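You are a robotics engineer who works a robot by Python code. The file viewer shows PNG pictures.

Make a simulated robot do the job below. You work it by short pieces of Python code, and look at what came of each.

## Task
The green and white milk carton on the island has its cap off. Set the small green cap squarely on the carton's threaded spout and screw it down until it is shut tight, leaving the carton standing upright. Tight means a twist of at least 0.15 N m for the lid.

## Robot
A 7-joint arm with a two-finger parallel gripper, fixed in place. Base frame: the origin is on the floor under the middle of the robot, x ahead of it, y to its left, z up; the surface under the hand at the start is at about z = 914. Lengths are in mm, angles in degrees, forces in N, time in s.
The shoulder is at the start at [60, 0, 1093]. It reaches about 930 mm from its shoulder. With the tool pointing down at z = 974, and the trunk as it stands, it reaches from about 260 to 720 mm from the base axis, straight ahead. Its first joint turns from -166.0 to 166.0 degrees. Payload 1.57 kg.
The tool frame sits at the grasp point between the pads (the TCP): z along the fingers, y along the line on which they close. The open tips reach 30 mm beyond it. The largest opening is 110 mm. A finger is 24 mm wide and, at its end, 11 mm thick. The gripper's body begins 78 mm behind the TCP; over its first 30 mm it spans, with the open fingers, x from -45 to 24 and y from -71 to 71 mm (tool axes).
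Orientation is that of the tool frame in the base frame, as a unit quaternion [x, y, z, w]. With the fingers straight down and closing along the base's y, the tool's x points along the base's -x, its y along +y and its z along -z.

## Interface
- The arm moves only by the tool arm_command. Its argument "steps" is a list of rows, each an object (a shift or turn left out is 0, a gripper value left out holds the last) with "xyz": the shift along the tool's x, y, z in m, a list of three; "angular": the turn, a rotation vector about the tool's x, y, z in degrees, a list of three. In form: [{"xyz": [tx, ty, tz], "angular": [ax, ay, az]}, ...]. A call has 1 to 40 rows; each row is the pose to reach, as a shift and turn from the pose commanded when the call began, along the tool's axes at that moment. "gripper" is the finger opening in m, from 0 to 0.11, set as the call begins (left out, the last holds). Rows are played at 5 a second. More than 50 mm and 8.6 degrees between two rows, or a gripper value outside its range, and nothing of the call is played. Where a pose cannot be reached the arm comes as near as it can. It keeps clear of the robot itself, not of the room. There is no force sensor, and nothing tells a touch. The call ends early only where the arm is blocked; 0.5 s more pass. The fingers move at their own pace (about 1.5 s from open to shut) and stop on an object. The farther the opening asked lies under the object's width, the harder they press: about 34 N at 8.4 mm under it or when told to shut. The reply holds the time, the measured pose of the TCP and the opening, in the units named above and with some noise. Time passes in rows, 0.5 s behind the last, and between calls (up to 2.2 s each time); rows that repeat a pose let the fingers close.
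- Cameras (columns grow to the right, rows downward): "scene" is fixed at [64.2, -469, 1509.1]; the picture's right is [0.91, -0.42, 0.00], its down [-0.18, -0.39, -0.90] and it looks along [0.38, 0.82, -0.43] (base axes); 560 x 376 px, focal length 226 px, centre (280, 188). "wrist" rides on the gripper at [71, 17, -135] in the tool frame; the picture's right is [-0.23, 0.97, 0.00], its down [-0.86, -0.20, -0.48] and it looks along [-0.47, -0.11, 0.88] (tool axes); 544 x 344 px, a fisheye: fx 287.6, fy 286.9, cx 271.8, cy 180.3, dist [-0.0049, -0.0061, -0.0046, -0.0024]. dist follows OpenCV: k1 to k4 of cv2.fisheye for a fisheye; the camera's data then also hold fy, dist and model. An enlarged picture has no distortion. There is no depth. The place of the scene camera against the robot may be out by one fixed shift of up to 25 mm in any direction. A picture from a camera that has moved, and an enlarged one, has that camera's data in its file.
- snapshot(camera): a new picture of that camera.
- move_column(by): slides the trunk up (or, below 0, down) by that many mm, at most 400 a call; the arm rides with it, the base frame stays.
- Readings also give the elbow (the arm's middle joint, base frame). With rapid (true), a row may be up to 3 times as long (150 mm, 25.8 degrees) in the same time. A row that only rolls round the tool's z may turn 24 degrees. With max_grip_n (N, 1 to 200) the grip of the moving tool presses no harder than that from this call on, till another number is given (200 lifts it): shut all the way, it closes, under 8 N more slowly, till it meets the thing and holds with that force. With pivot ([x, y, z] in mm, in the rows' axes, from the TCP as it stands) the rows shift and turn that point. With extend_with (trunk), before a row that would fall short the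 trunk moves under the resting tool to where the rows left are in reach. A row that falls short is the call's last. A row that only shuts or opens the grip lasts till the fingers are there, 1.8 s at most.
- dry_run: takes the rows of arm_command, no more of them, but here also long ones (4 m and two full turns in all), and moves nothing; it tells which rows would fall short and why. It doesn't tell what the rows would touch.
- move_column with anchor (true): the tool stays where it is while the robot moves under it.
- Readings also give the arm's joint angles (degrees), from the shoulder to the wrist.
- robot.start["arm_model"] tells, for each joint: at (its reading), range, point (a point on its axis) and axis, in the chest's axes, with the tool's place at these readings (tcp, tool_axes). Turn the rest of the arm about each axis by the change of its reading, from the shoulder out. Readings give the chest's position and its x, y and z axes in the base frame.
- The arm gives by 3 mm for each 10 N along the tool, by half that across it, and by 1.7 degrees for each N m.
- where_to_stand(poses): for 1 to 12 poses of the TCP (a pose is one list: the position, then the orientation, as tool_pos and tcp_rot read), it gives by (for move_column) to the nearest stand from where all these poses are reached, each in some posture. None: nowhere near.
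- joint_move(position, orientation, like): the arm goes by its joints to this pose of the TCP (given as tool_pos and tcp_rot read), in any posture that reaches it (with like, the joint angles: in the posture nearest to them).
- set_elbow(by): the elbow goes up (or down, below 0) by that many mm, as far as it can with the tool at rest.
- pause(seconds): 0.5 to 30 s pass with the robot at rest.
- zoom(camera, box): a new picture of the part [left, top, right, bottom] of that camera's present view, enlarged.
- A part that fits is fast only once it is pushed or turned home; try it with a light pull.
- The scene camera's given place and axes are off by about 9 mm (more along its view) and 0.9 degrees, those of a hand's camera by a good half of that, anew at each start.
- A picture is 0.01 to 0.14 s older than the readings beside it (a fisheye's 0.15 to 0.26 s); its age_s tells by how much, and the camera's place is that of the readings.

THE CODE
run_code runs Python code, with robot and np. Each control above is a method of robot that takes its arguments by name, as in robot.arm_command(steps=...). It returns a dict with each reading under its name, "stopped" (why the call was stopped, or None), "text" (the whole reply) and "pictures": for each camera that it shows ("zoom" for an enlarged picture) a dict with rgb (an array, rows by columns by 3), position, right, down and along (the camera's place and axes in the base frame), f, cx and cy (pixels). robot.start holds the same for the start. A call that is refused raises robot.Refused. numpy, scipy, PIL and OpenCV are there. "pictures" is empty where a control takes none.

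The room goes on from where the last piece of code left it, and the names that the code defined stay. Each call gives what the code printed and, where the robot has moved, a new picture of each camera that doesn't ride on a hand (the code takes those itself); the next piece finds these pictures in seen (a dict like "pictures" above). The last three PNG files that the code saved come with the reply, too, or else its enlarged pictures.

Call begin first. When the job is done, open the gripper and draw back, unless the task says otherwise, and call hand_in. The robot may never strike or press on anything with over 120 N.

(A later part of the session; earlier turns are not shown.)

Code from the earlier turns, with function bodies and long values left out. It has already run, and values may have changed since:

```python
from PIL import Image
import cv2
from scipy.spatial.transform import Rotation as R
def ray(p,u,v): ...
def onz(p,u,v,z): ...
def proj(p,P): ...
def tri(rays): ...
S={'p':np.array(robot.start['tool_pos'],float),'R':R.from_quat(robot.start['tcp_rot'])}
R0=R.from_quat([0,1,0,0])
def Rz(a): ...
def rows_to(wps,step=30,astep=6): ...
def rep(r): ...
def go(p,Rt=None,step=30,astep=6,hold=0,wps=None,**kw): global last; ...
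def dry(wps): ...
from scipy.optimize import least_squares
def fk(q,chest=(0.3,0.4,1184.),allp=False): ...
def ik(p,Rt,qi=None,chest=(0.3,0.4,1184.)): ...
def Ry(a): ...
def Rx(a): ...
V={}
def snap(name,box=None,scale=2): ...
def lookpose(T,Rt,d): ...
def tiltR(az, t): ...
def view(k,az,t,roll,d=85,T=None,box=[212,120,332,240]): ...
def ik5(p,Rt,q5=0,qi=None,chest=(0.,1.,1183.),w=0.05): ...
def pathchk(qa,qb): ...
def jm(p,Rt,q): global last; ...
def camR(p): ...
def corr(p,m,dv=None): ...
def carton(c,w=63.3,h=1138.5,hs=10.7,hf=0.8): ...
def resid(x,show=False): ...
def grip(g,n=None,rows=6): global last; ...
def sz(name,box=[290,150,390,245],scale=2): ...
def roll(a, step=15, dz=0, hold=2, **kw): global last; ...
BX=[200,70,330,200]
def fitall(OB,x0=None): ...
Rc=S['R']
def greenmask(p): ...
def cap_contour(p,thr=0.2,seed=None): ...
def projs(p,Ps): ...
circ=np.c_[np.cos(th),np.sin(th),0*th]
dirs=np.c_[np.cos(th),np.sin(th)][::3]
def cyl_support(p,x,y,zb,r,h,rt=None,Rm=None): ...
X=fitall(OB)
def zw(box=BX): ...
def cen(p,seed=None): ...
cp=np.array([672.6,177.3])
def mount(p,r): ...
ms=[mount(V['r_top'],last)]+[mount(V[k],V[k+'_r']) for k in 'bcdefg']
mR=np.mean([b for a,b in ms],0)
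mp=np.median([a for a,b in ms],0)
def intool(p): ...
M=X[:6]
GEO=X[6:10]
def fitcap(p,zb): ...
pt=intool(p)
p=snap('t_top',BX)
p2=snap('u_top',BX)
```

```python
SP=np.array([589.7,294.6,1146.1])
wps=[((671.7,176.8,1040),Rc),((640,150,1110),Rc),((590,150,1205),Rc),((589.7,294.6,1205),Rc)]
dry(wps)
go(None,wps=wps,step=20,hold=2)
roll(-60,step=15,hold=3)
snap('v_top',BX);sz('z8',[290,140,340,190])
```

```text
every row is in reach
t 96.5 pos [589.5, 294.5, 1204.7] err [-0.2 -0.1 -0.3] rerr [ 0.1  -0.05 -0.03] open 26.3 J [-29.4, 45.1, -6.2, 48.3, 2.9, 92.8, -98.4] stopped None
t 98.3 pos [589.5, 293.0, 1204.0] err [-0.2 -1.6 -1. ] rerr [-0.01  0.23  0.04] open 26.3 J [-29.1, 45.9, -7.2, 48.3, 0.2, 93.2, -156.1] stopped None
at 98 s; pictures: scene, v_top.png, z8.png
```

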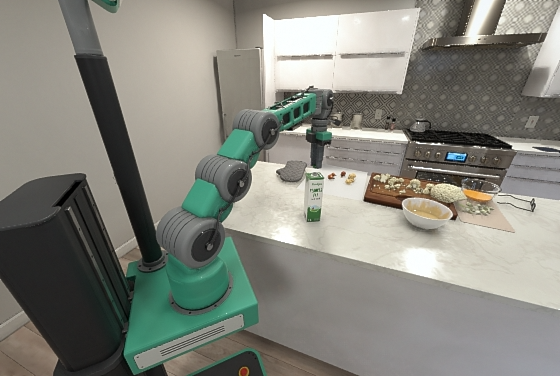

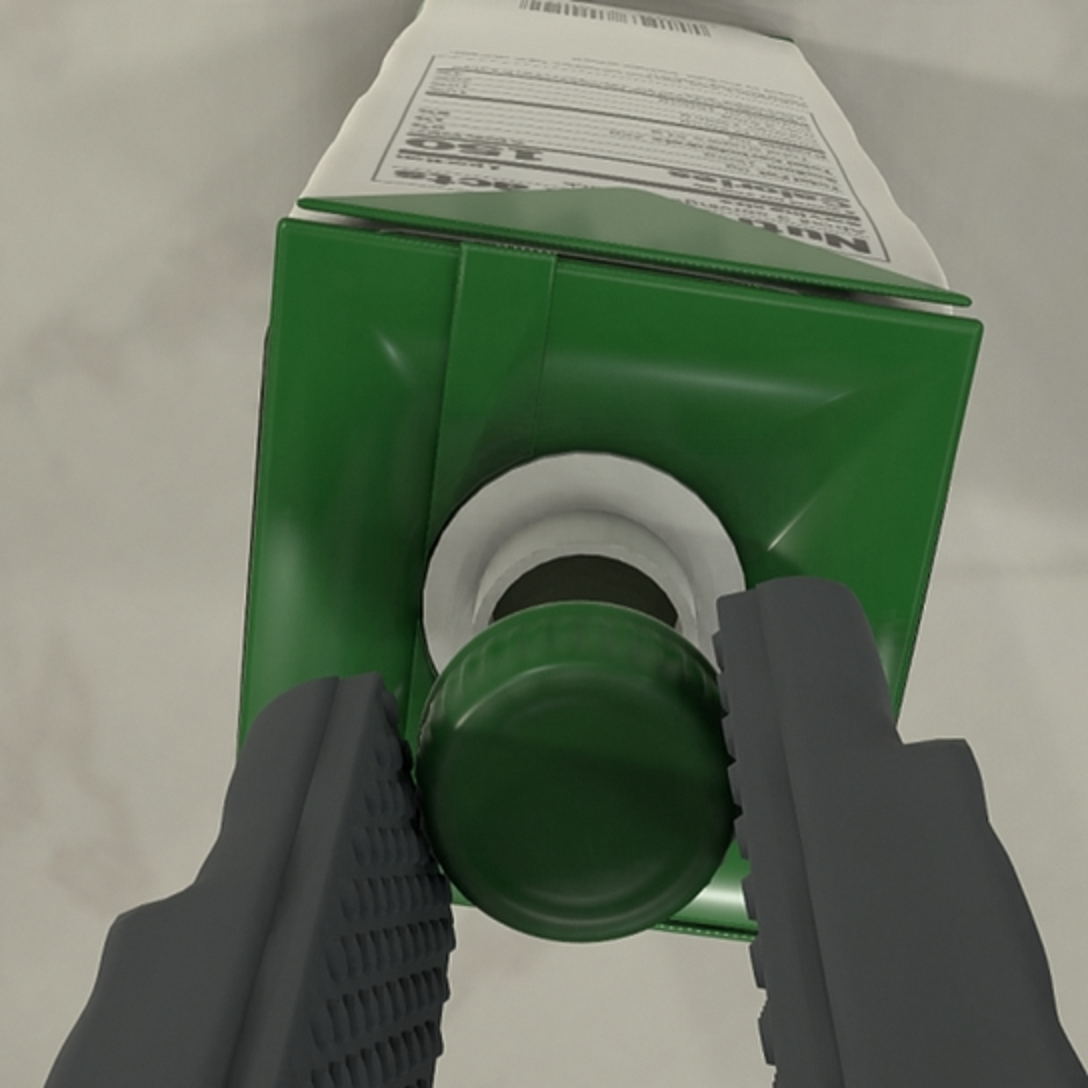

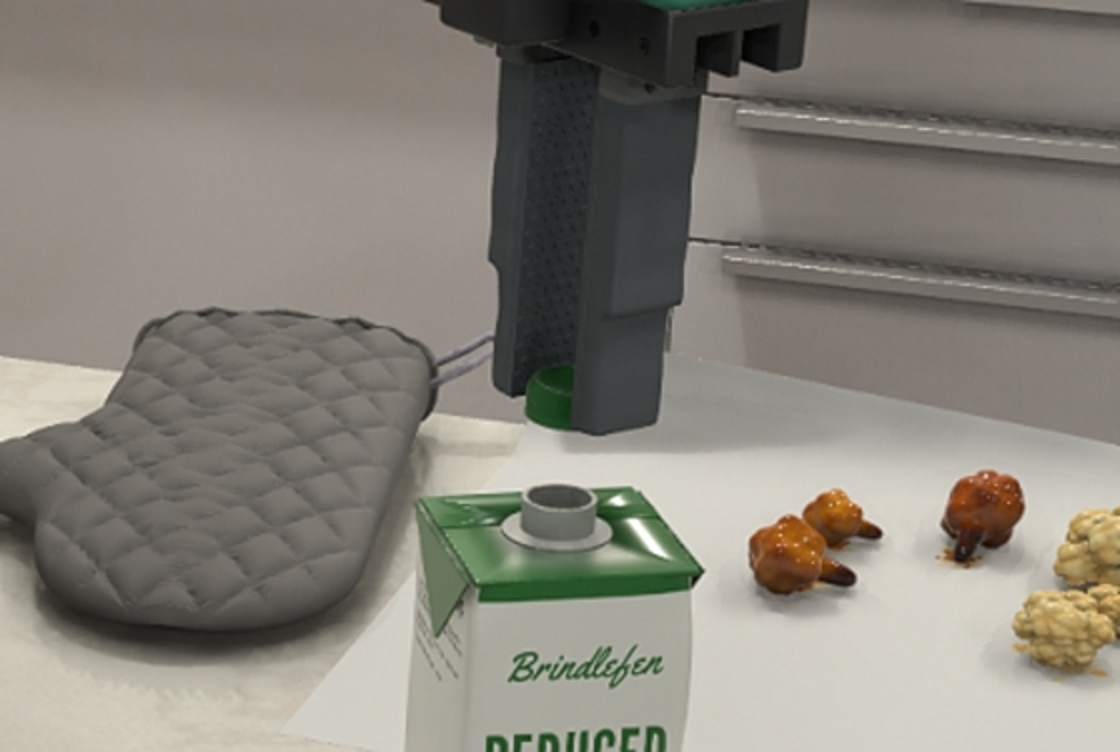

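```python
from scipy.ndimage import map_coordinates
mk=np.zeros((544,544),np.uint8)
cv2.fillPoly(mk,[(np.array([(0,1088),(0,950),(200,760),(235,690),(380,655),(405,690),(440,640),(500,600),(580,585),(660,600),(700,630),(705,585),(800,560),(875,580),(915,720),(985,725),(1088,980),(1088,1088)])/2).astype(np.int32)],1)
def model_pts(x,w,rf):
    # tool frame; x=(cx,cy,z of top corners,angle)
    Rm=Rz(x[3]);o=np.array(x[:3]);P=[];N=[]
    for a in np.linspace(0,2*np.pi,72,endpoint=False):
        d=np.array([np.cos(a),np.sin(a),0]);P.append(o+rf*d+[0,0,-GEO[3]]);N.append(-d)
    for sgn in(-1,1):   # the two edges without flaps
        for t in np.linspace(-.46,.46,24):
            P.append(o+Rm.apply([t*w,sgn*w/2,0]));N.append(Rm.apply([0,sgn,0]))
    return np.array(P),np.array(N)
def toolguess(cxy,ang,pos=None,Rt=None):
    pos=S['p'] if pos is None else pos;Rt=S['R'] if Rt is None else Rt
    o=Rt.inv().apply(np.array([*cxy,GEO[1]])-pos);d=Rt.inv().apply(Rz(ang).apply([1,0,0]))
    return np.r_[o,np.degrees(np.arctan2(d[1],d[0]))]
def overlay(p,pt,x,name,w=None,rf=17.0):
    w=GEO[0] if w is None else w
    im=cv2.resize(p['rgb'],None,fx=2,fy=2,interpolation=cv2.INTER_CUBIC).copy()
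    Rm=Rz(x[3]);o=np.array(x[:3])
    sq=np.array([o+Rm.apply([a*w/2,b*w/2,0]) for a,b in[(-1,-1),(1,-1),(1,1),(-1,1)]])
    for P,col in [(sq,(255,0,0)),(o+circ*rf+[0,0,-GEO[3]],(255,0,0)),(o+circ*11.3+[0,0,-GEO[2]],(0,0,255))]:
        cv2.polylines(im,[np.round((projs(pt,P)*2+.5)*16).astype(np.int32)],True,col,1,cv2.LINE_AA,4)
    Image.fromarray(im).save(name+'.png')
def fitflange(p,x0,mask=None,rf=None,fixz=True):
    pt=intool(p);g=cv2.GaussianBlur(p['rgb'][...,0].astype(float)+p['rgb'][...,2],(3,3),0)
    x=np.array([x0[0],x0[1],x0[2],17.0 if rf is None else rf])
    for it,rng in enumerate((14,6,4)):
        c=np.array(x[:3])+[0,0,-GEO[3]]
        a=projs(pt,c+circ*x[3]);b=projs(pt,c+circ*(x[3]+1));n=b-a;n/=np.linalg.norm(n,axis=1)[:,None]
        ts=np.arange(-rng,rng+.01,.25);E=[];I=[]
        for i in range(len(a)):
            q=a[i]+ts[:,None]*n[i]
            if mask is not None and map_coordinates(mask,q.T[::-1],order=0,mode='nearest').any():continue
            v=map_coordinates(g,q.T[::-1],order=1,mode='nearest');d=-np.gradient(cv2.GaussianBlur(v[:,None],(1,7),0)[:,0]);j=d.argmax()
            if d[j]>4 and 0<j<len(ts)-1:E.append(q[j]);I.append(i)
        E=np.array(E)
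        def f(y):
            zz=x0[2] if fixz else y[2];r_=y[3] if rf is None else rf
            o=np.array(pt['position']);D=np.c_[(E[:,0]-pt['cx'])/pt['f'],(E[:,1]-pt['cy'])/pt['f'],np.ones(len(E))]@camR(pt).T
            Q=o+D*((zz-GEO[3]-o[2])/D[:,2])[:,None]
            return np.r_[np.hypot(Q[:,0]-y[0],Q[:,1]-y[1])-r_,1e-3*(y[2]-x0[2]),1e-3*(y[3]-x[3])]
        ss=least_squares(f,x,loss='soft_l1',f_scale=.1);x=ss.x
    return x,len(E),np.std(ss.fun)
for k,a in [('k_top',0),('l_top',90),('m_top',170),('n_top',-90)]:
    Rt=Rz(a)*R0;x0=toolguess(SP[:2],-16.24,np.array([592,295,1200.]),Rt)
    x,n_,sd_=fitflange(V[k],x0);print(k,x0,x,n_,round(sd_,3),'world',np.array([592,295,1200.])+Rt.apply(x[:3]))
x0=toolguess(SP[:2],-16.24);x,n_,sd_=fitflange(V['v_top'],x0,mk);print(x0,x,n_,sd_)
overlay(V['v_top'],intool(V['v_top']),np.r_[x[:3],x0[3]],'ov',rf=x[3])
print('cap',fitcap(V['t_top'],32.2))
```

```text
k_top [   2.3    -0.4    65.37 -163.76] [ 3.72  0.97 65.37 15.99] 90 0.044 world [ 588.28  295.97 1134.63]
l_top [  0.4    2.3   65.37 -73.76] [-0.1   4.18 65.37 15.99] 90 0.037 world [ 587.82  295.1  1134.63]
m_top [-2.2   0.79 65.37  6.24] [-3.53  1.02 65.37 16.02] 90 0.049 world [ 588.34  294.61 1134.63]
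n_top [ -0.4   -2.3   65.37 106.24] [-0.82 -3.16 65.37 16.11] 90 0.047 world [ 588.84  294.18 1134.63]
[ 0.    0.   70.37 21.24] [-1.05  0.12 70.37 15.97] 45 0.03344972780852203
cap (array([ 0.12, -0.18, 13.27,  7.82, 13.88]), np.float64(1.5900111222442737))
at 98 s; pictures: ov.png
```

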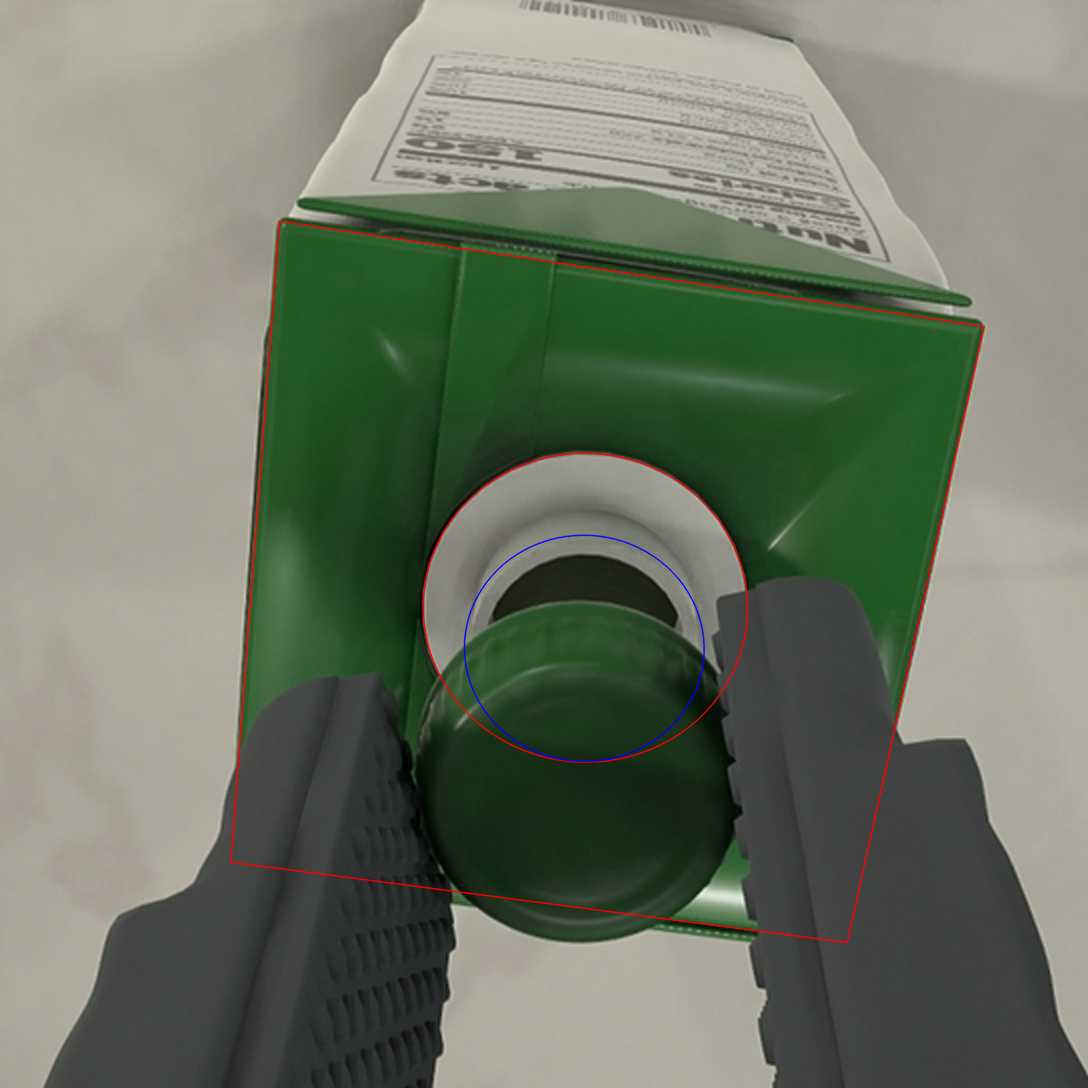

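```python
AX=np.array([588.7,294.6])
def meas(name=None,zact=None,verbose=True):
    p=zw();pos=S['p'].copy()
    if zact is not None:pos[2]=zact
    x0=toolguess(S['p'][:2],-16.24,pos)
    x,n_,sd_=fitflange(p,x0,mk)
    if verbose:print('   flange',x,n_,round(sd_,3),'world',(pos+S['R'].apply(x[:3]))[:2])
    if name:V[name]=p;overlay(p,intool(p),np.r_[x[:3],x0[3]],name,rf=x[3])
    return x,p
go((*AX,1192),step=4,hold=3);meas()
go((*AX,1182),step=3,hold=3);meas('w_top');sz('z8',[300,158,330,188])
```

```text
t 99.7 pos [589.0, 296.0, 1192.7] err [0.3 1.4 0.7] rerr [-0.12  0.11 -0.07] open 26.3 J [-29.1, 44.7, -6.2, 50.7, -0.9, 90.9, -155.0] stopped None
   flange [-0.48  0.38 57.37 15.96] 39 0.035 world [588.26 294.18]
t 101.4 pos [588.7, 294.1, 1182.9] err [ 0.  -0.5  0.9] rerr [-0.01  0.23 -0.07] open 26.3 J [-27.0, 44.5, -4.5, 50.4, -16.9, 89.8, -141.0] stopped None
   flange [-0.47  0.44 47.37 16.03] 33 0.029 world [588.27 294.12]
at 101 s; pictures: scene, w_top.png, z8.png
```

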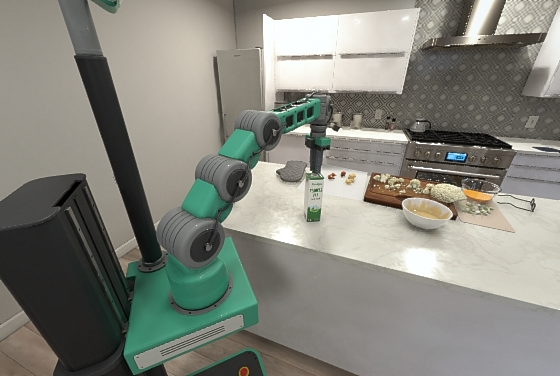

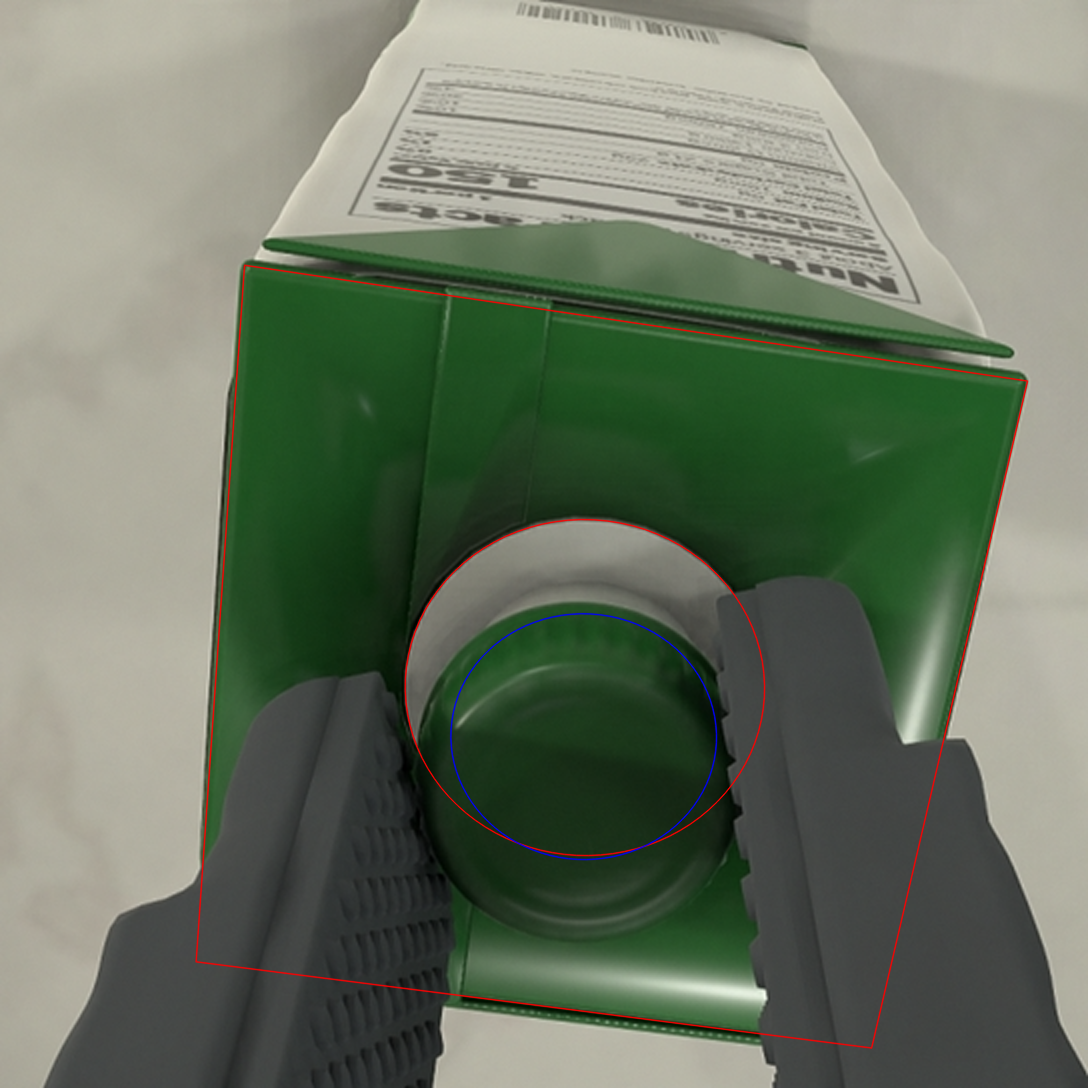

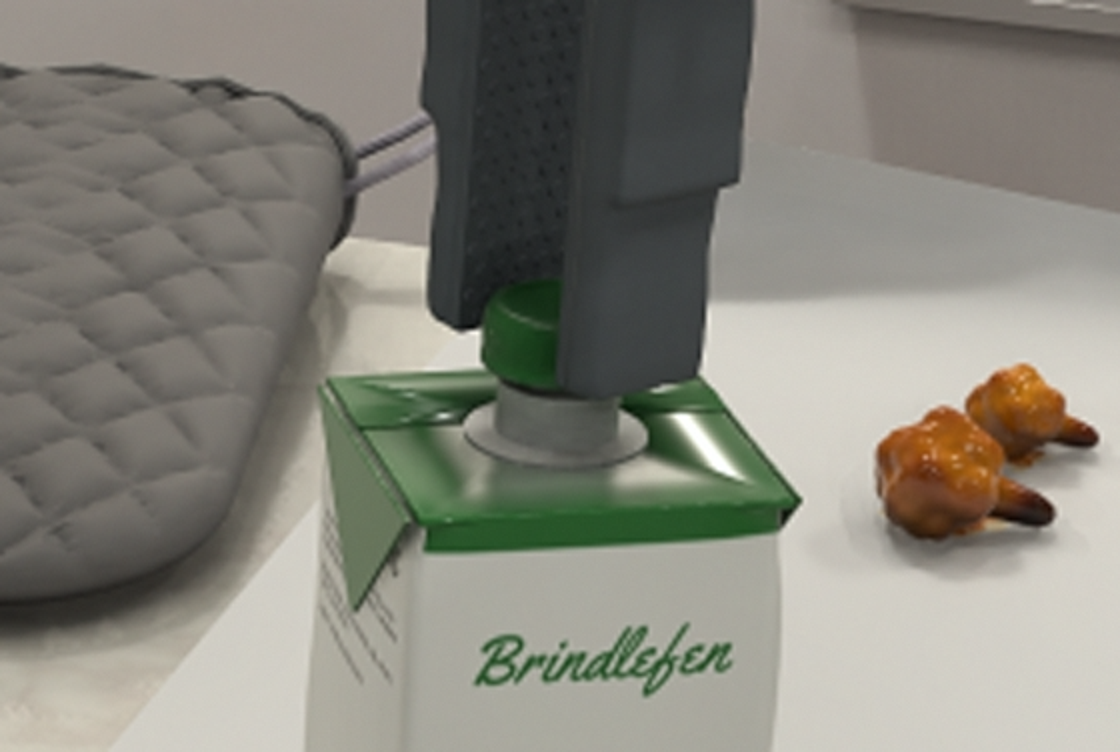

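```python
AX=np.array([588.45,294.25])
for zz in (1180,1178,1176,1174.5,1173):
    go((*AX,zz),step=1,hold=2);x,p=meas()
meas('w_top');sz('z8',[300,158,330,188])
```

```text
t 102.4 pos [588.8, 294.4, 1181.0] err [0.35 0.15 1.  ] rerr [-0.12  0.22 -0.07] open 26.3 J [-26.3, 44.9, -4.1, 49.4, -22.6, 90.0, -136.0] stopped None
   flange [-0.82 -0.25 45.37 16.05] 31 0.032 world [587.61 294.43]
t 103.5 pos [588.7, 294.5, 1179.3] err [0.25 0.25 1.3 ] rerr [-0.12  0.11  0.04] open 26.3 J [-26.1, 44.4, -2.3, 48.0, -24.9, 90.1, -134.0] stopped None
   flange [-0.55 -0.53 43.37 16.11] 30 0.039 world [587.85 294.73]
t 104.5 pos [588.7, 296.0, 1176.6] err [0.25 1.75 0.6 ] rerr [-0.12  0.11 -0.07] open 26.3 J [-25.8, 43.7, -0.2, 46.6, -27.2, 90.0, -132.0] stopped None
   flange [-0.4  -0.09 41.37 16.1 ] 29 0.041 world [588.05 294.3 ]
t 105.3 pos [588.4, 295.2, 1176.2] err [-0.05  0.95  1.7 ] rerr [-0.12  0.11 -0.19] open 26.3 J [-25.8, 43.8, 0.6, 45.5, -28.0, 90.3, -131.1] stopped None
   flange [-0.6   0.23 39.87 16.08] 27 0.04 world [587.88 293.97]
t 106.2 pos [588.1, 294.7, 1174.6] err [-0.35  0.45  1.6 ] rerr [-0.11 -0.   -0.19] open 26.3 J [-25.6, 43.2, 2.0, 44.6, -29.5, 90.3, -129.8] stopped None
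   flange [ 0.04  0.4  38.37 15.93] 27 0.046 world [588.52 293.86]
   flange [ 0.    0.39 38.37 15.96] 27 0.049 world [588.49 293.86]
at 106 s; pictures: scene, w_top.png, z8.png
```

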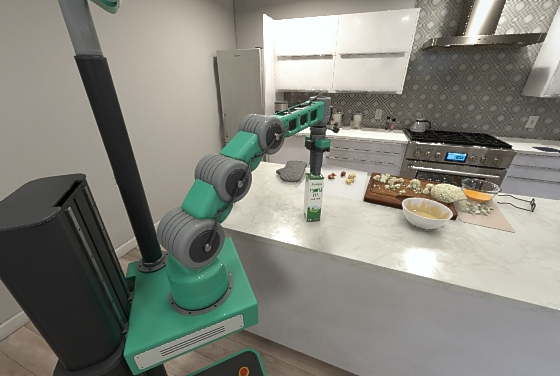

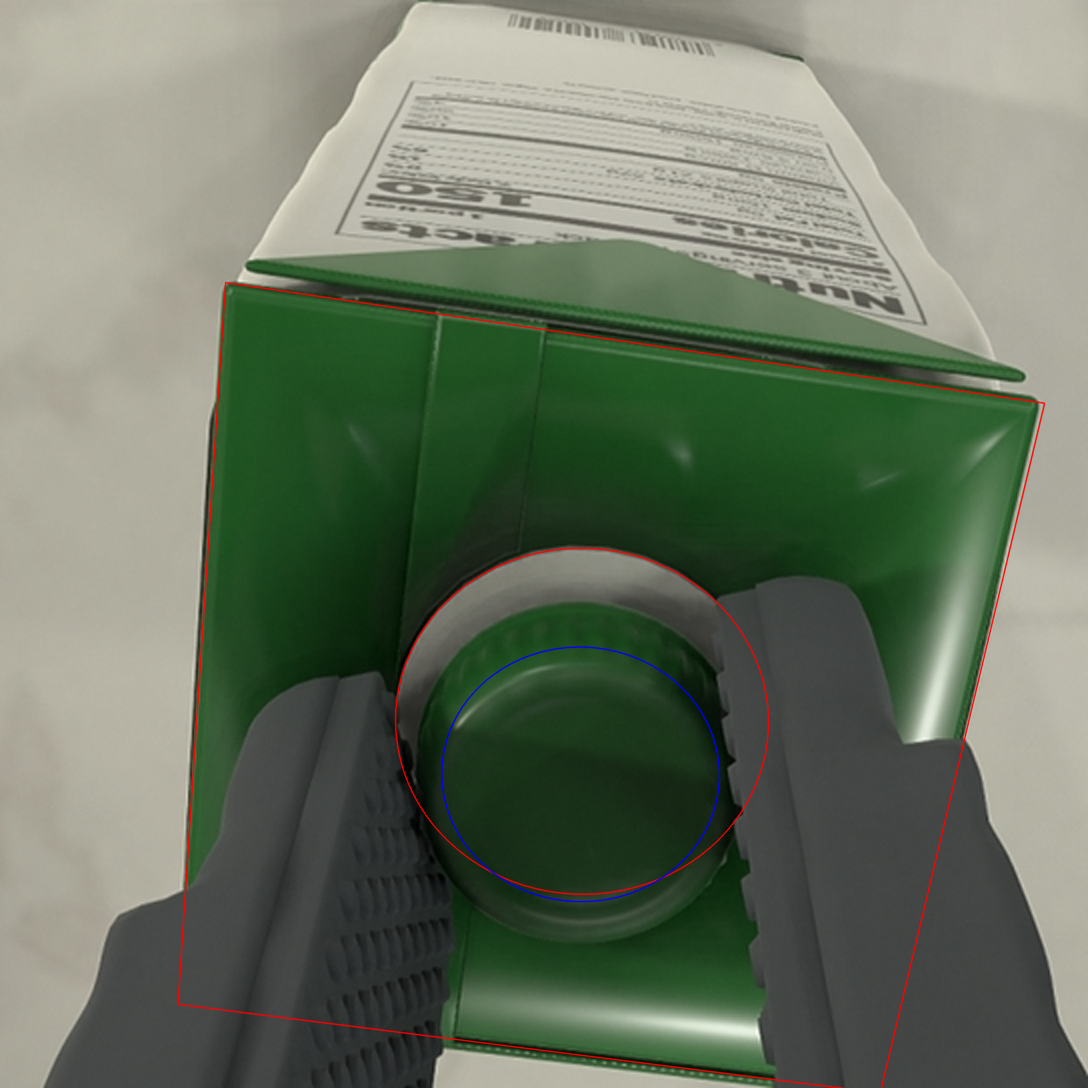

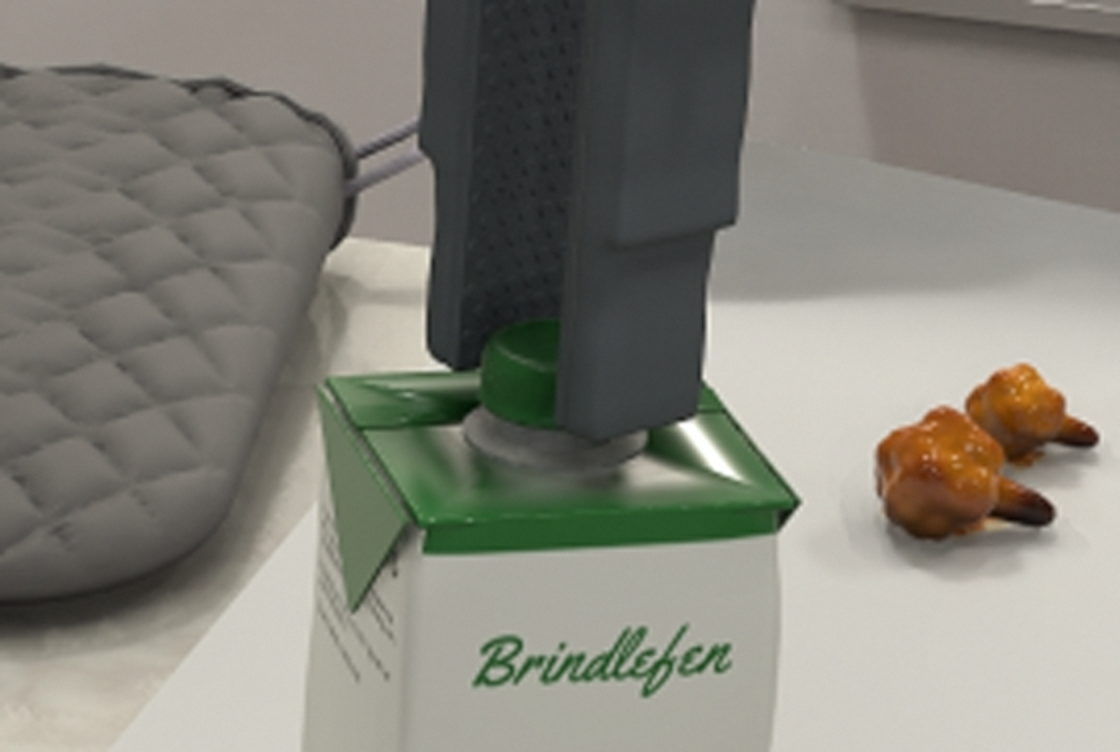

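```python
for zz in (1171.5,1170):
    go((*AX,zz),step=1,hold=2);x,p=meas()
meas('w_top');sz('z8',[300,158,330,188])
```

```text
t 107.1 pos [588.0, 294.6, 1174.6] err [-0.45  0.35  3.1 ] rerr [-0.11 -0.12 -0.19] open 26.3 J [-25.5, 43.0, 2.6, 44.2, -30.2, 90.3, -129.2] stopped None
   flange [ 0.62  0.56 36.87 15.81] 27 0.04 world [589.12 293.75]
t 108.2 pos [587.7, 294.2, 1174.7] err [-0.75 -0.05  4.7 ] rerr [-0.1  -0.23 -0.19] open 26.3 J [-25.3, 42.4, 4.0, 43.2, -31.6, 90.3, -127.9] stopped None
   flange [ 1.23  0.7  35.37 15.65] 27 0.035 world [589.74 293.66]
   flange [ 1.21  0.7  35.37 15.68] 27 0.04 world [589.71 293.66]
at 108 s; pictures: scene, w_top.png, z8.png
```

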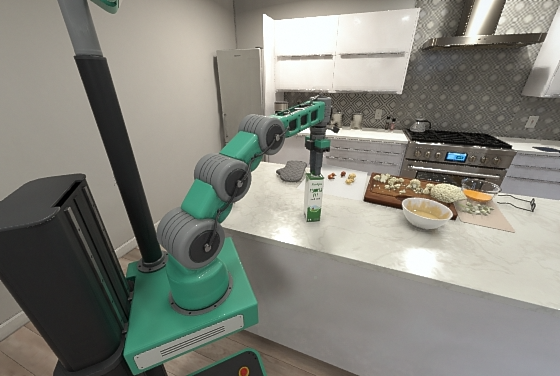

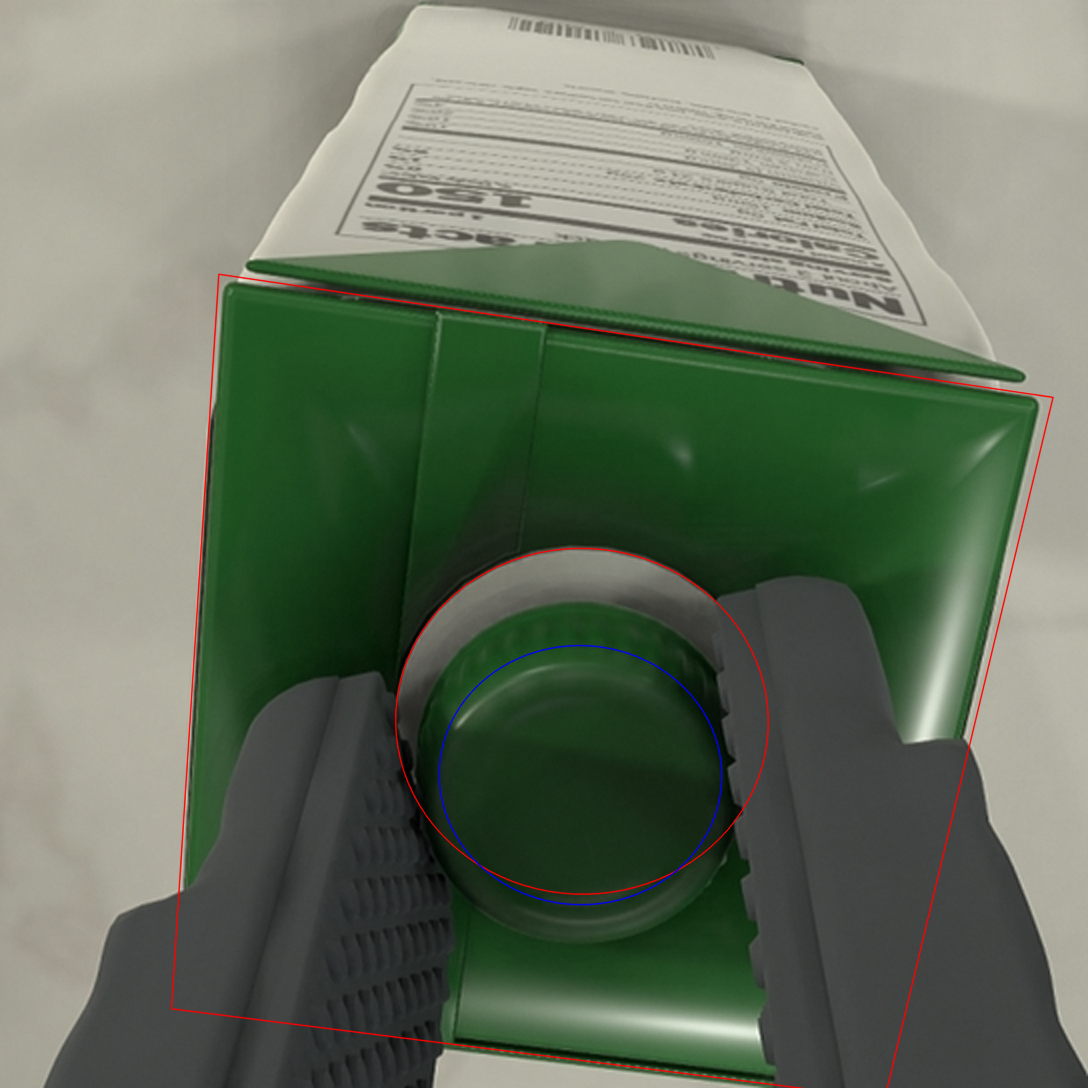

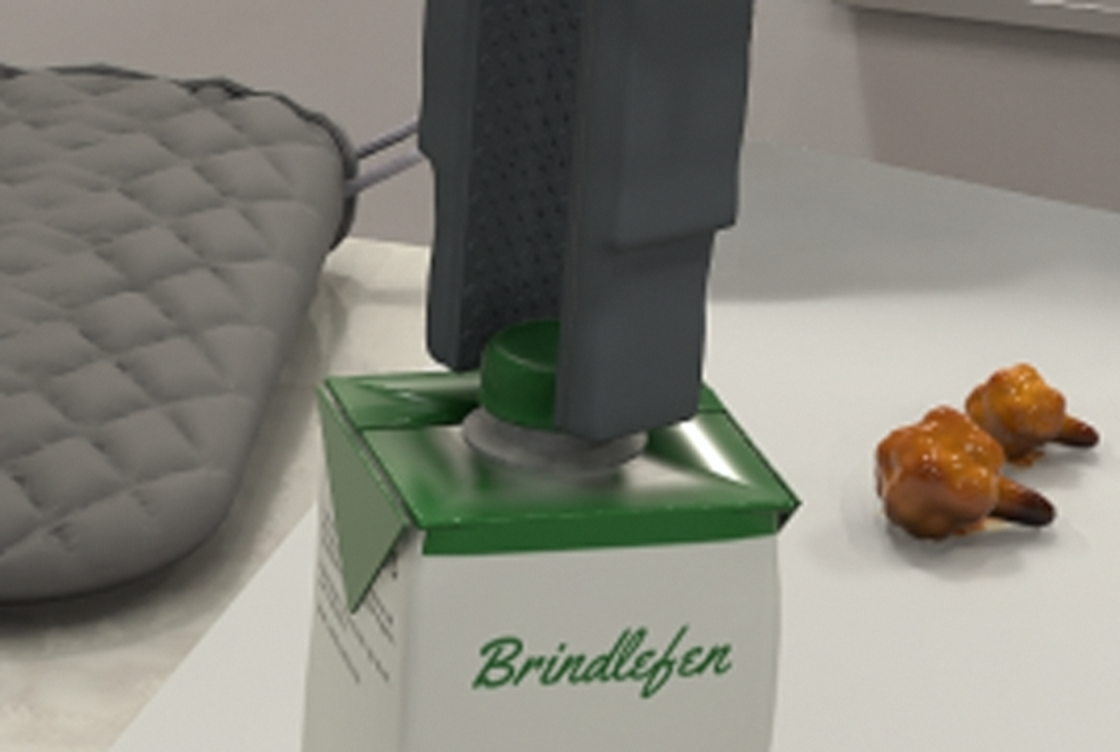

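```python
def yaw(p,zt):
    pt=intool(p);g=np.arange(-50,50,.2);Xg,Yg=np.meshgrid(g,g)
    uv=projs(pt,np.c_[Xg.ravel(),Yg.ravel(),np.full(Xg.size,zt)]).astype(np.float32).reshape(*Xg.shape,2)
    im=cv2.remap(cv2.GaussianBlur(p['rgb'][...,0].astype(np.float32),(3,3),0),uv[...,0],uv[...,1],cv2.INTER_CUBIC,borderMode=cv2.BORDER_REPLICATE)
    ok=cv2.remap((1-mk).astype(np.uint8),uv[...,0],uv[...,1],cv2.INTER_NEAREST,borderValue=0)
    ok=cv2.erode(ok,np.ones((9,9),np.uint8))>0
    gm=cv2.remap((greenmask(p)>0.25).astype(np.uint8),uv[...,0],uv[...,1],cv2.INTER_NEAREST)
    gx,gy=cv2.Sobel(im,-1,1,0,ksize=5),cv2.Sobel(im,-1,0,1,ksize=5)
    best=[]
    sel=ok&(np.hypot(Xg,Yg)>28)&(np.hypot(gx,gy)>200)&(cv2.dilate(gm,np.ones((5,5),np.uint8))>0)
    x,y,ax,ay=Xg[sel],Yg[sel],gx[sel],gy[sel]
    an=np.arange(0,90,.1)
    for a in np.radians(an):
        sc=0
        for c,s_ in((np.cos(a),np.sin(a)),(-np.sin(a),np.cos(a))):
            d=x*c+y*s_;w=ax*c+ay*s_;m=(abs(d)>30)&(abs(d)<37)
            h,_=np.histogram(d[m],np.arange(-37,37,.2),weights=w[m]);sc+=(h**2).sum()
        best.append(sc)
    return an[np.argmax(best)]
def state(name=None,zg=None):
    p=zw();zt=(last['tool_pos'][2]-GEO[1]) if zg is None else zg
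    x,n_,sd_=fitflange(p,[-.5,.2,zt],mk,rf=16.0)
    # height from the picture, with the spout taken on the cap's axis
    zi=zt+(x[0]+0.55)/0.41
    a=yaw(p,zi);d=S['R'].apply(Rz(a).apply([1,0,0]));wa=(np.degrees(np.arctan2(d[1],d[0]))+45)%90-45
    print('   TCP above carton top %.2f  y %.2f n %d sd %.2f  carton yaw %.1f'%(zi,x[1],n_,sd_,wa))
    if name:V[name]=p;Image.fromarray(p['rgb']).resize((1088,1088),Image.BICUBIC).save(name+'.png')
    return zi,wa
state()
TURN=0
for i in range(2):
    roll(40,step=8,hold=2);TURN+=40;state('x_top')
sz('z8',[300,158,330,188])
```

```text
TCP above carton top 40.01  y 0.19 n 28 sd 0.04  carton yaw -16.1
t 109.6 pos [586.0, 293.3, 1174.8] err [-2.45 -0.95  4.8 ] rerr [ 0.04 -0.25  0.34] open 26.3 J [-26.7, 36.0, 15.4, 38.2, -19.3, 90.3, -99.3] stopped None
   TCP above carton top 39.83  y 0.11 n 27 sd 0.04  carton yaw -16.6
t 111.2 pos [587.1, 295.1, 1174.0] err [-1.35  0.85  4.  ] rerr [0.03 0.41 0.27] open 26.3 J [-30.1, 36.4, 14.0, 38.8, 8.5, 91.2, -83.7] stopped None
   TCP above carton top 39.33  y 0.14 n 27 sd 0.04  carton yaw -17.5
at 111 s; pictures: scene, x_top.png, z8.png
```

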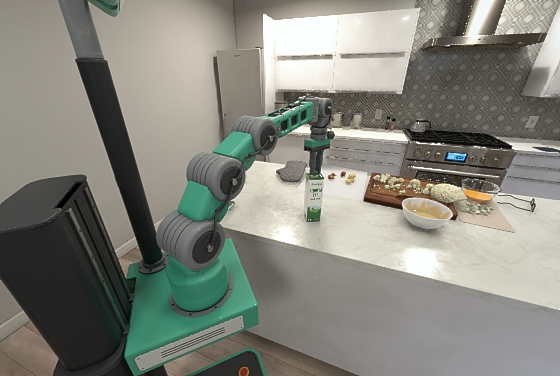

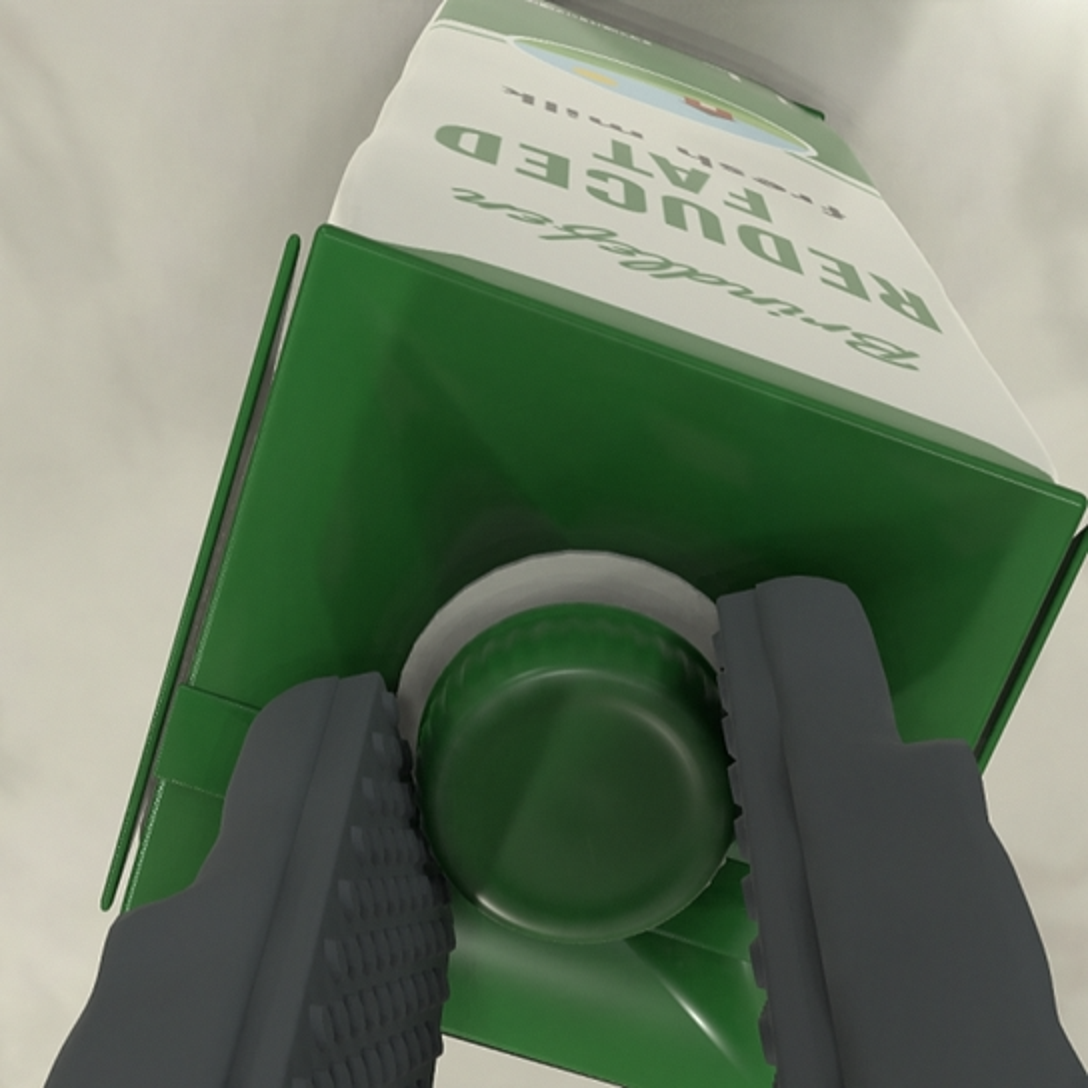

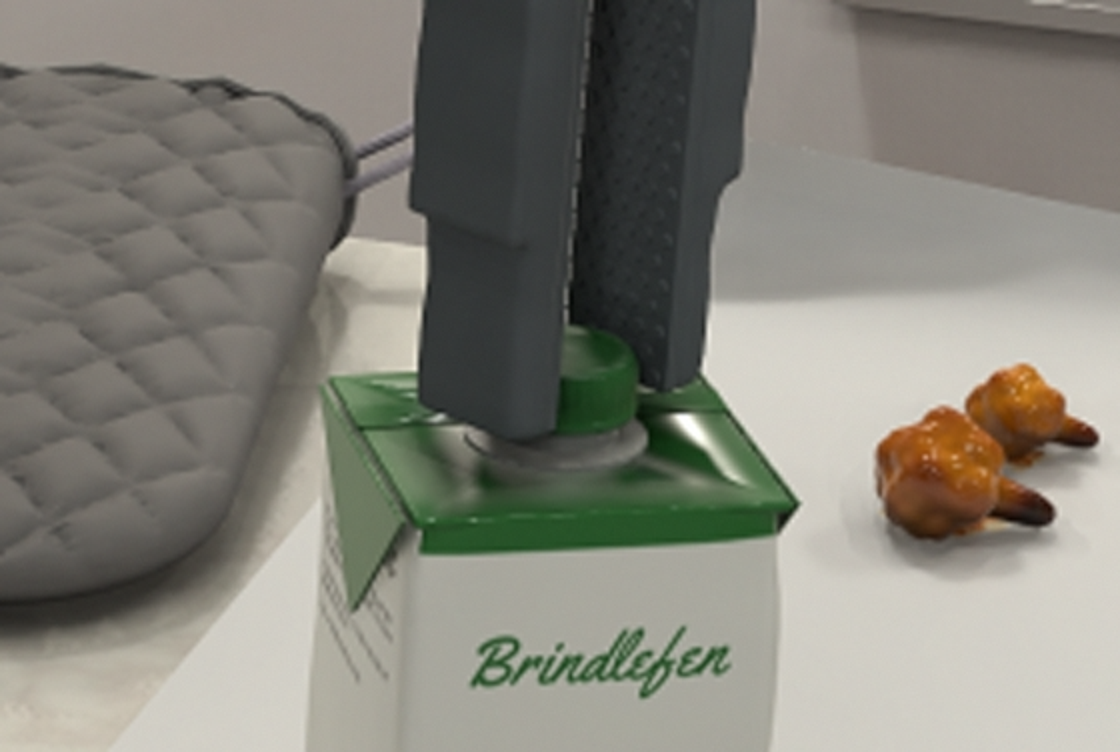

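```python
y0=-17.5
while last['joint angles'][6]<125:
    roll(35,step=7,dz=0.35,hold=2);TURN+=35;print(TURN,end='');zi,wa=state('x_top')
    if abs(wa-y0)>4:break
    y0=wa
sz('z8',[300,158,330,188])
```

```text
t 112.6 pos [587.3, 295.6, 1173.5] err [-1.15  1.35  3.85] rerr [0.43 0.58 0.05] open 26.3 J [-31.7, 40.0, 8.6, 40.2, 22.6, 91.6, -61.0] stopped None
115   TCP above carton top 38.94  y 0.09 n 27 sd 0.03  carton yaw -18.0
t 114.1 pos [589.1, 295.9, 1174.0] err [0.65 1.65 4.7 ] rerr [0.66 0.57 0.06] open 26.3 J [-32.5, 44.8, 0.2, 43.8, 30.0, 91.6, -32.6] stopped None
150   TCP above carton top 38.62  y -0.12 n 28 sd 0.04  carton yaw -18.3
t 115.8 pos [590.1, 296.1, 1173.6] err [1.65 1.85 4.65] rerr [0.92 0.34 0.11] open 26.3 J [-33.1, 48.2, -5.4, 45.9, 35.4, 91.4, -2.4] stopped None
185   TCP above carton top 38.31  y -0.18 n 28 sd 0.05  carton yaw -17.8
t 117.3 pos [589.7, 296.0, 1173.2] err [1.25 1.75 4.6 ] rerr [ 0.66 -0.57 -0.02] open 26.3 J [-33.6, 49.8, -8.9, 48.1, 39.0, 90.4, 29.6] stopped None
220   TCP above carton top 37.43  y -0.18 n 27 sd 0.06  carton yaw -17.6
t 118.8 pos [589.8, 295.1, 1172.4] err [1.35 0.85 4.15] rerr [ 0.33 -0.93  0.11] open 26.3 J [-33.7, 50.4, -11.1, 50.0, 38.0, 89.7, 65.5] stopped None
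255   TCP above carton top 36.92  y -0.03 n 26 sd 0.09  carton yaw -21.0
t 120.3 pos [586.4, 292.1, 1172.5] err [-2.05 -2.15  4.6 ] rerr [-0.2  -0.87 -0.37] open 26.3 J [-33.8, 49.8, -11.8, 52.1, 37.9, 89.1, 101.1] stopped None
290   TCP above carton top 36.79  y 0.01 n 27 sd 0.09  carton yaw 36.7
at 120 s; pictures: scene, x_top.png, z8.png
```

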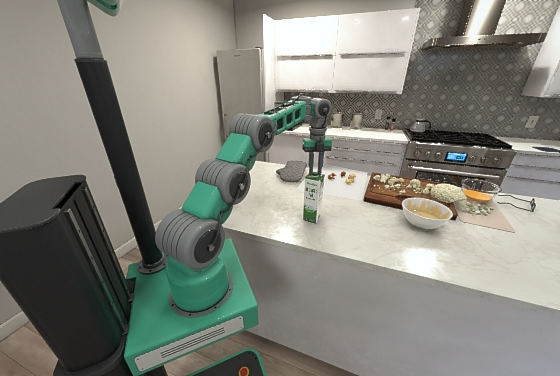

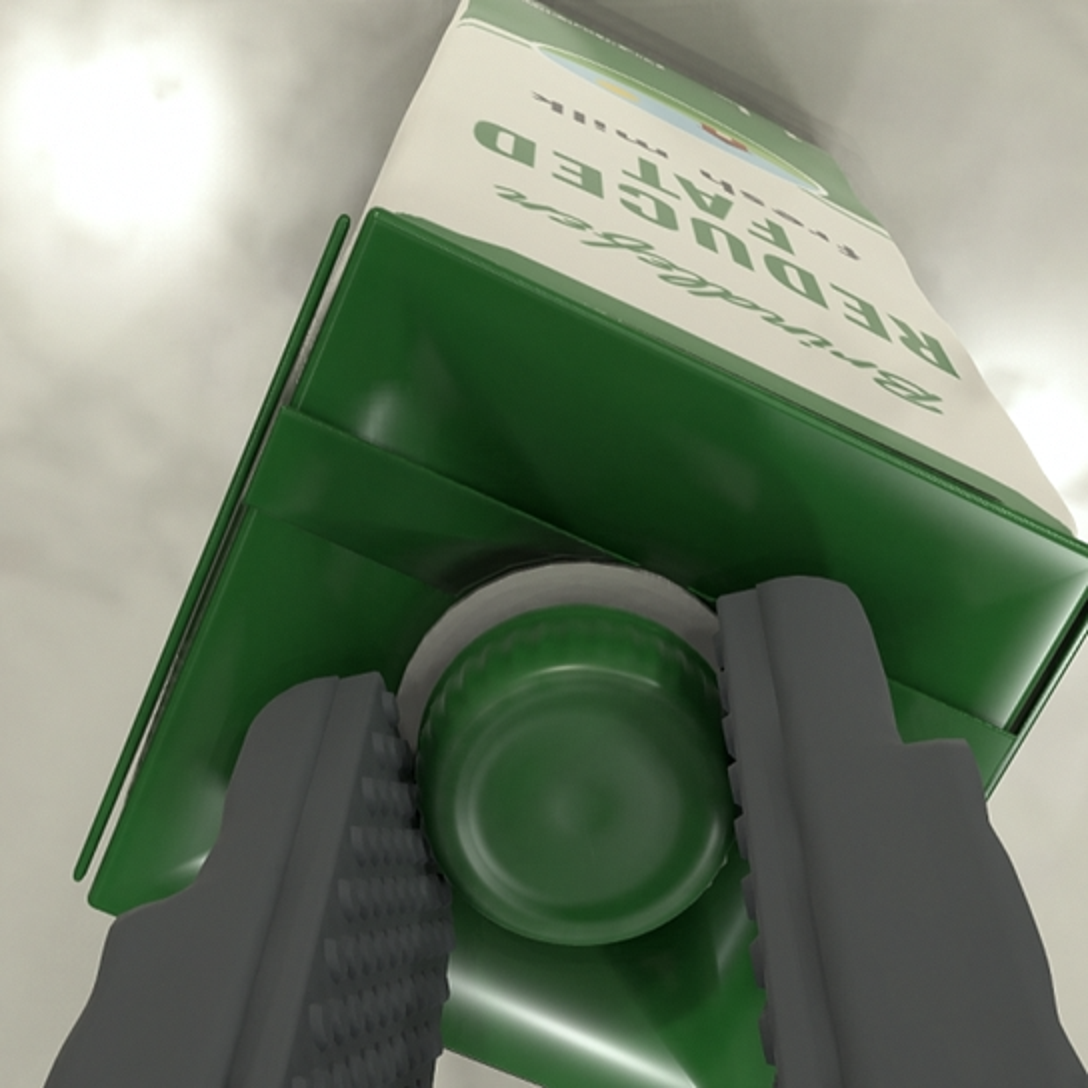

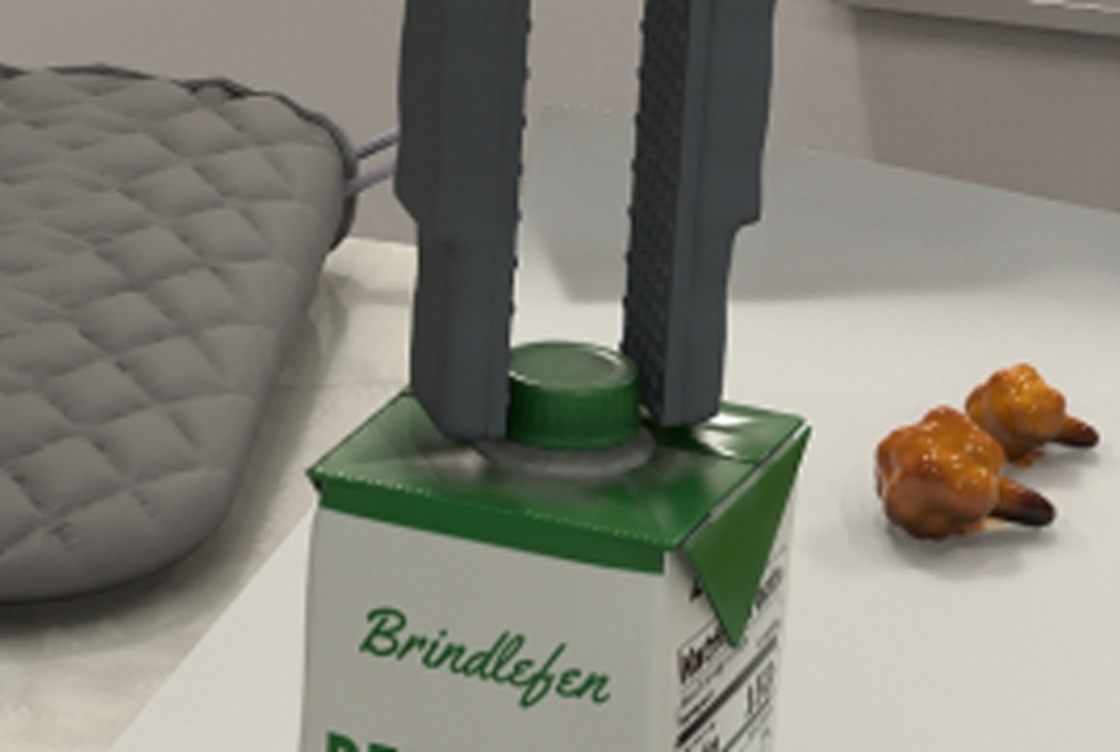

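```python
V['ld']=robot.snapshot(camera='wrist')['pictures']['wrist']
sz('z9',[285,160,345,230])
go((*AX,1172.3),step=1.5,hold=2)
state()
grip(0.05,None,6)
go((*AX,1195),step=5,hold=2)
snap('y_top',BX)
sz('z8',[285,160,345,230])
```

```text
t 121.4 pos [587.0, 293.4, 1172.1] err [-1.45 -0.85 -0.2 ] rerr [-0.2  -0.87 -0.44] open 26.3 J [-33.5, 49.3, -11.9, 53.0, 34.4, 88.9, 104.5] stopped None
   TCP above carton top 36.78  y 0.06 n 26 sd 0.08  carton yaw 36.3
t 123.4 pos [588.5, 294.6, 1172.5] err [0.05 0.35 0.2 ] rerr [-0.02 -0.16  0.05] open 50.2 J [-33.1, 50.1, -12.1, 51.9, 33.2, 90.1, 104.9] stopped None
t 124.9 pos [587.2, 294.6, 1195.8] err [-1.25  0.35  0.8 ] rerr [ 0.07 -0.09 -0.11] open 50.2 J [-29.5, 47.9, -13.0, 53.3, 2.9, 91.8, 131.6] stopped None
at 125 s; pictures: scene, z9.png, y_top.png, z8.png
```

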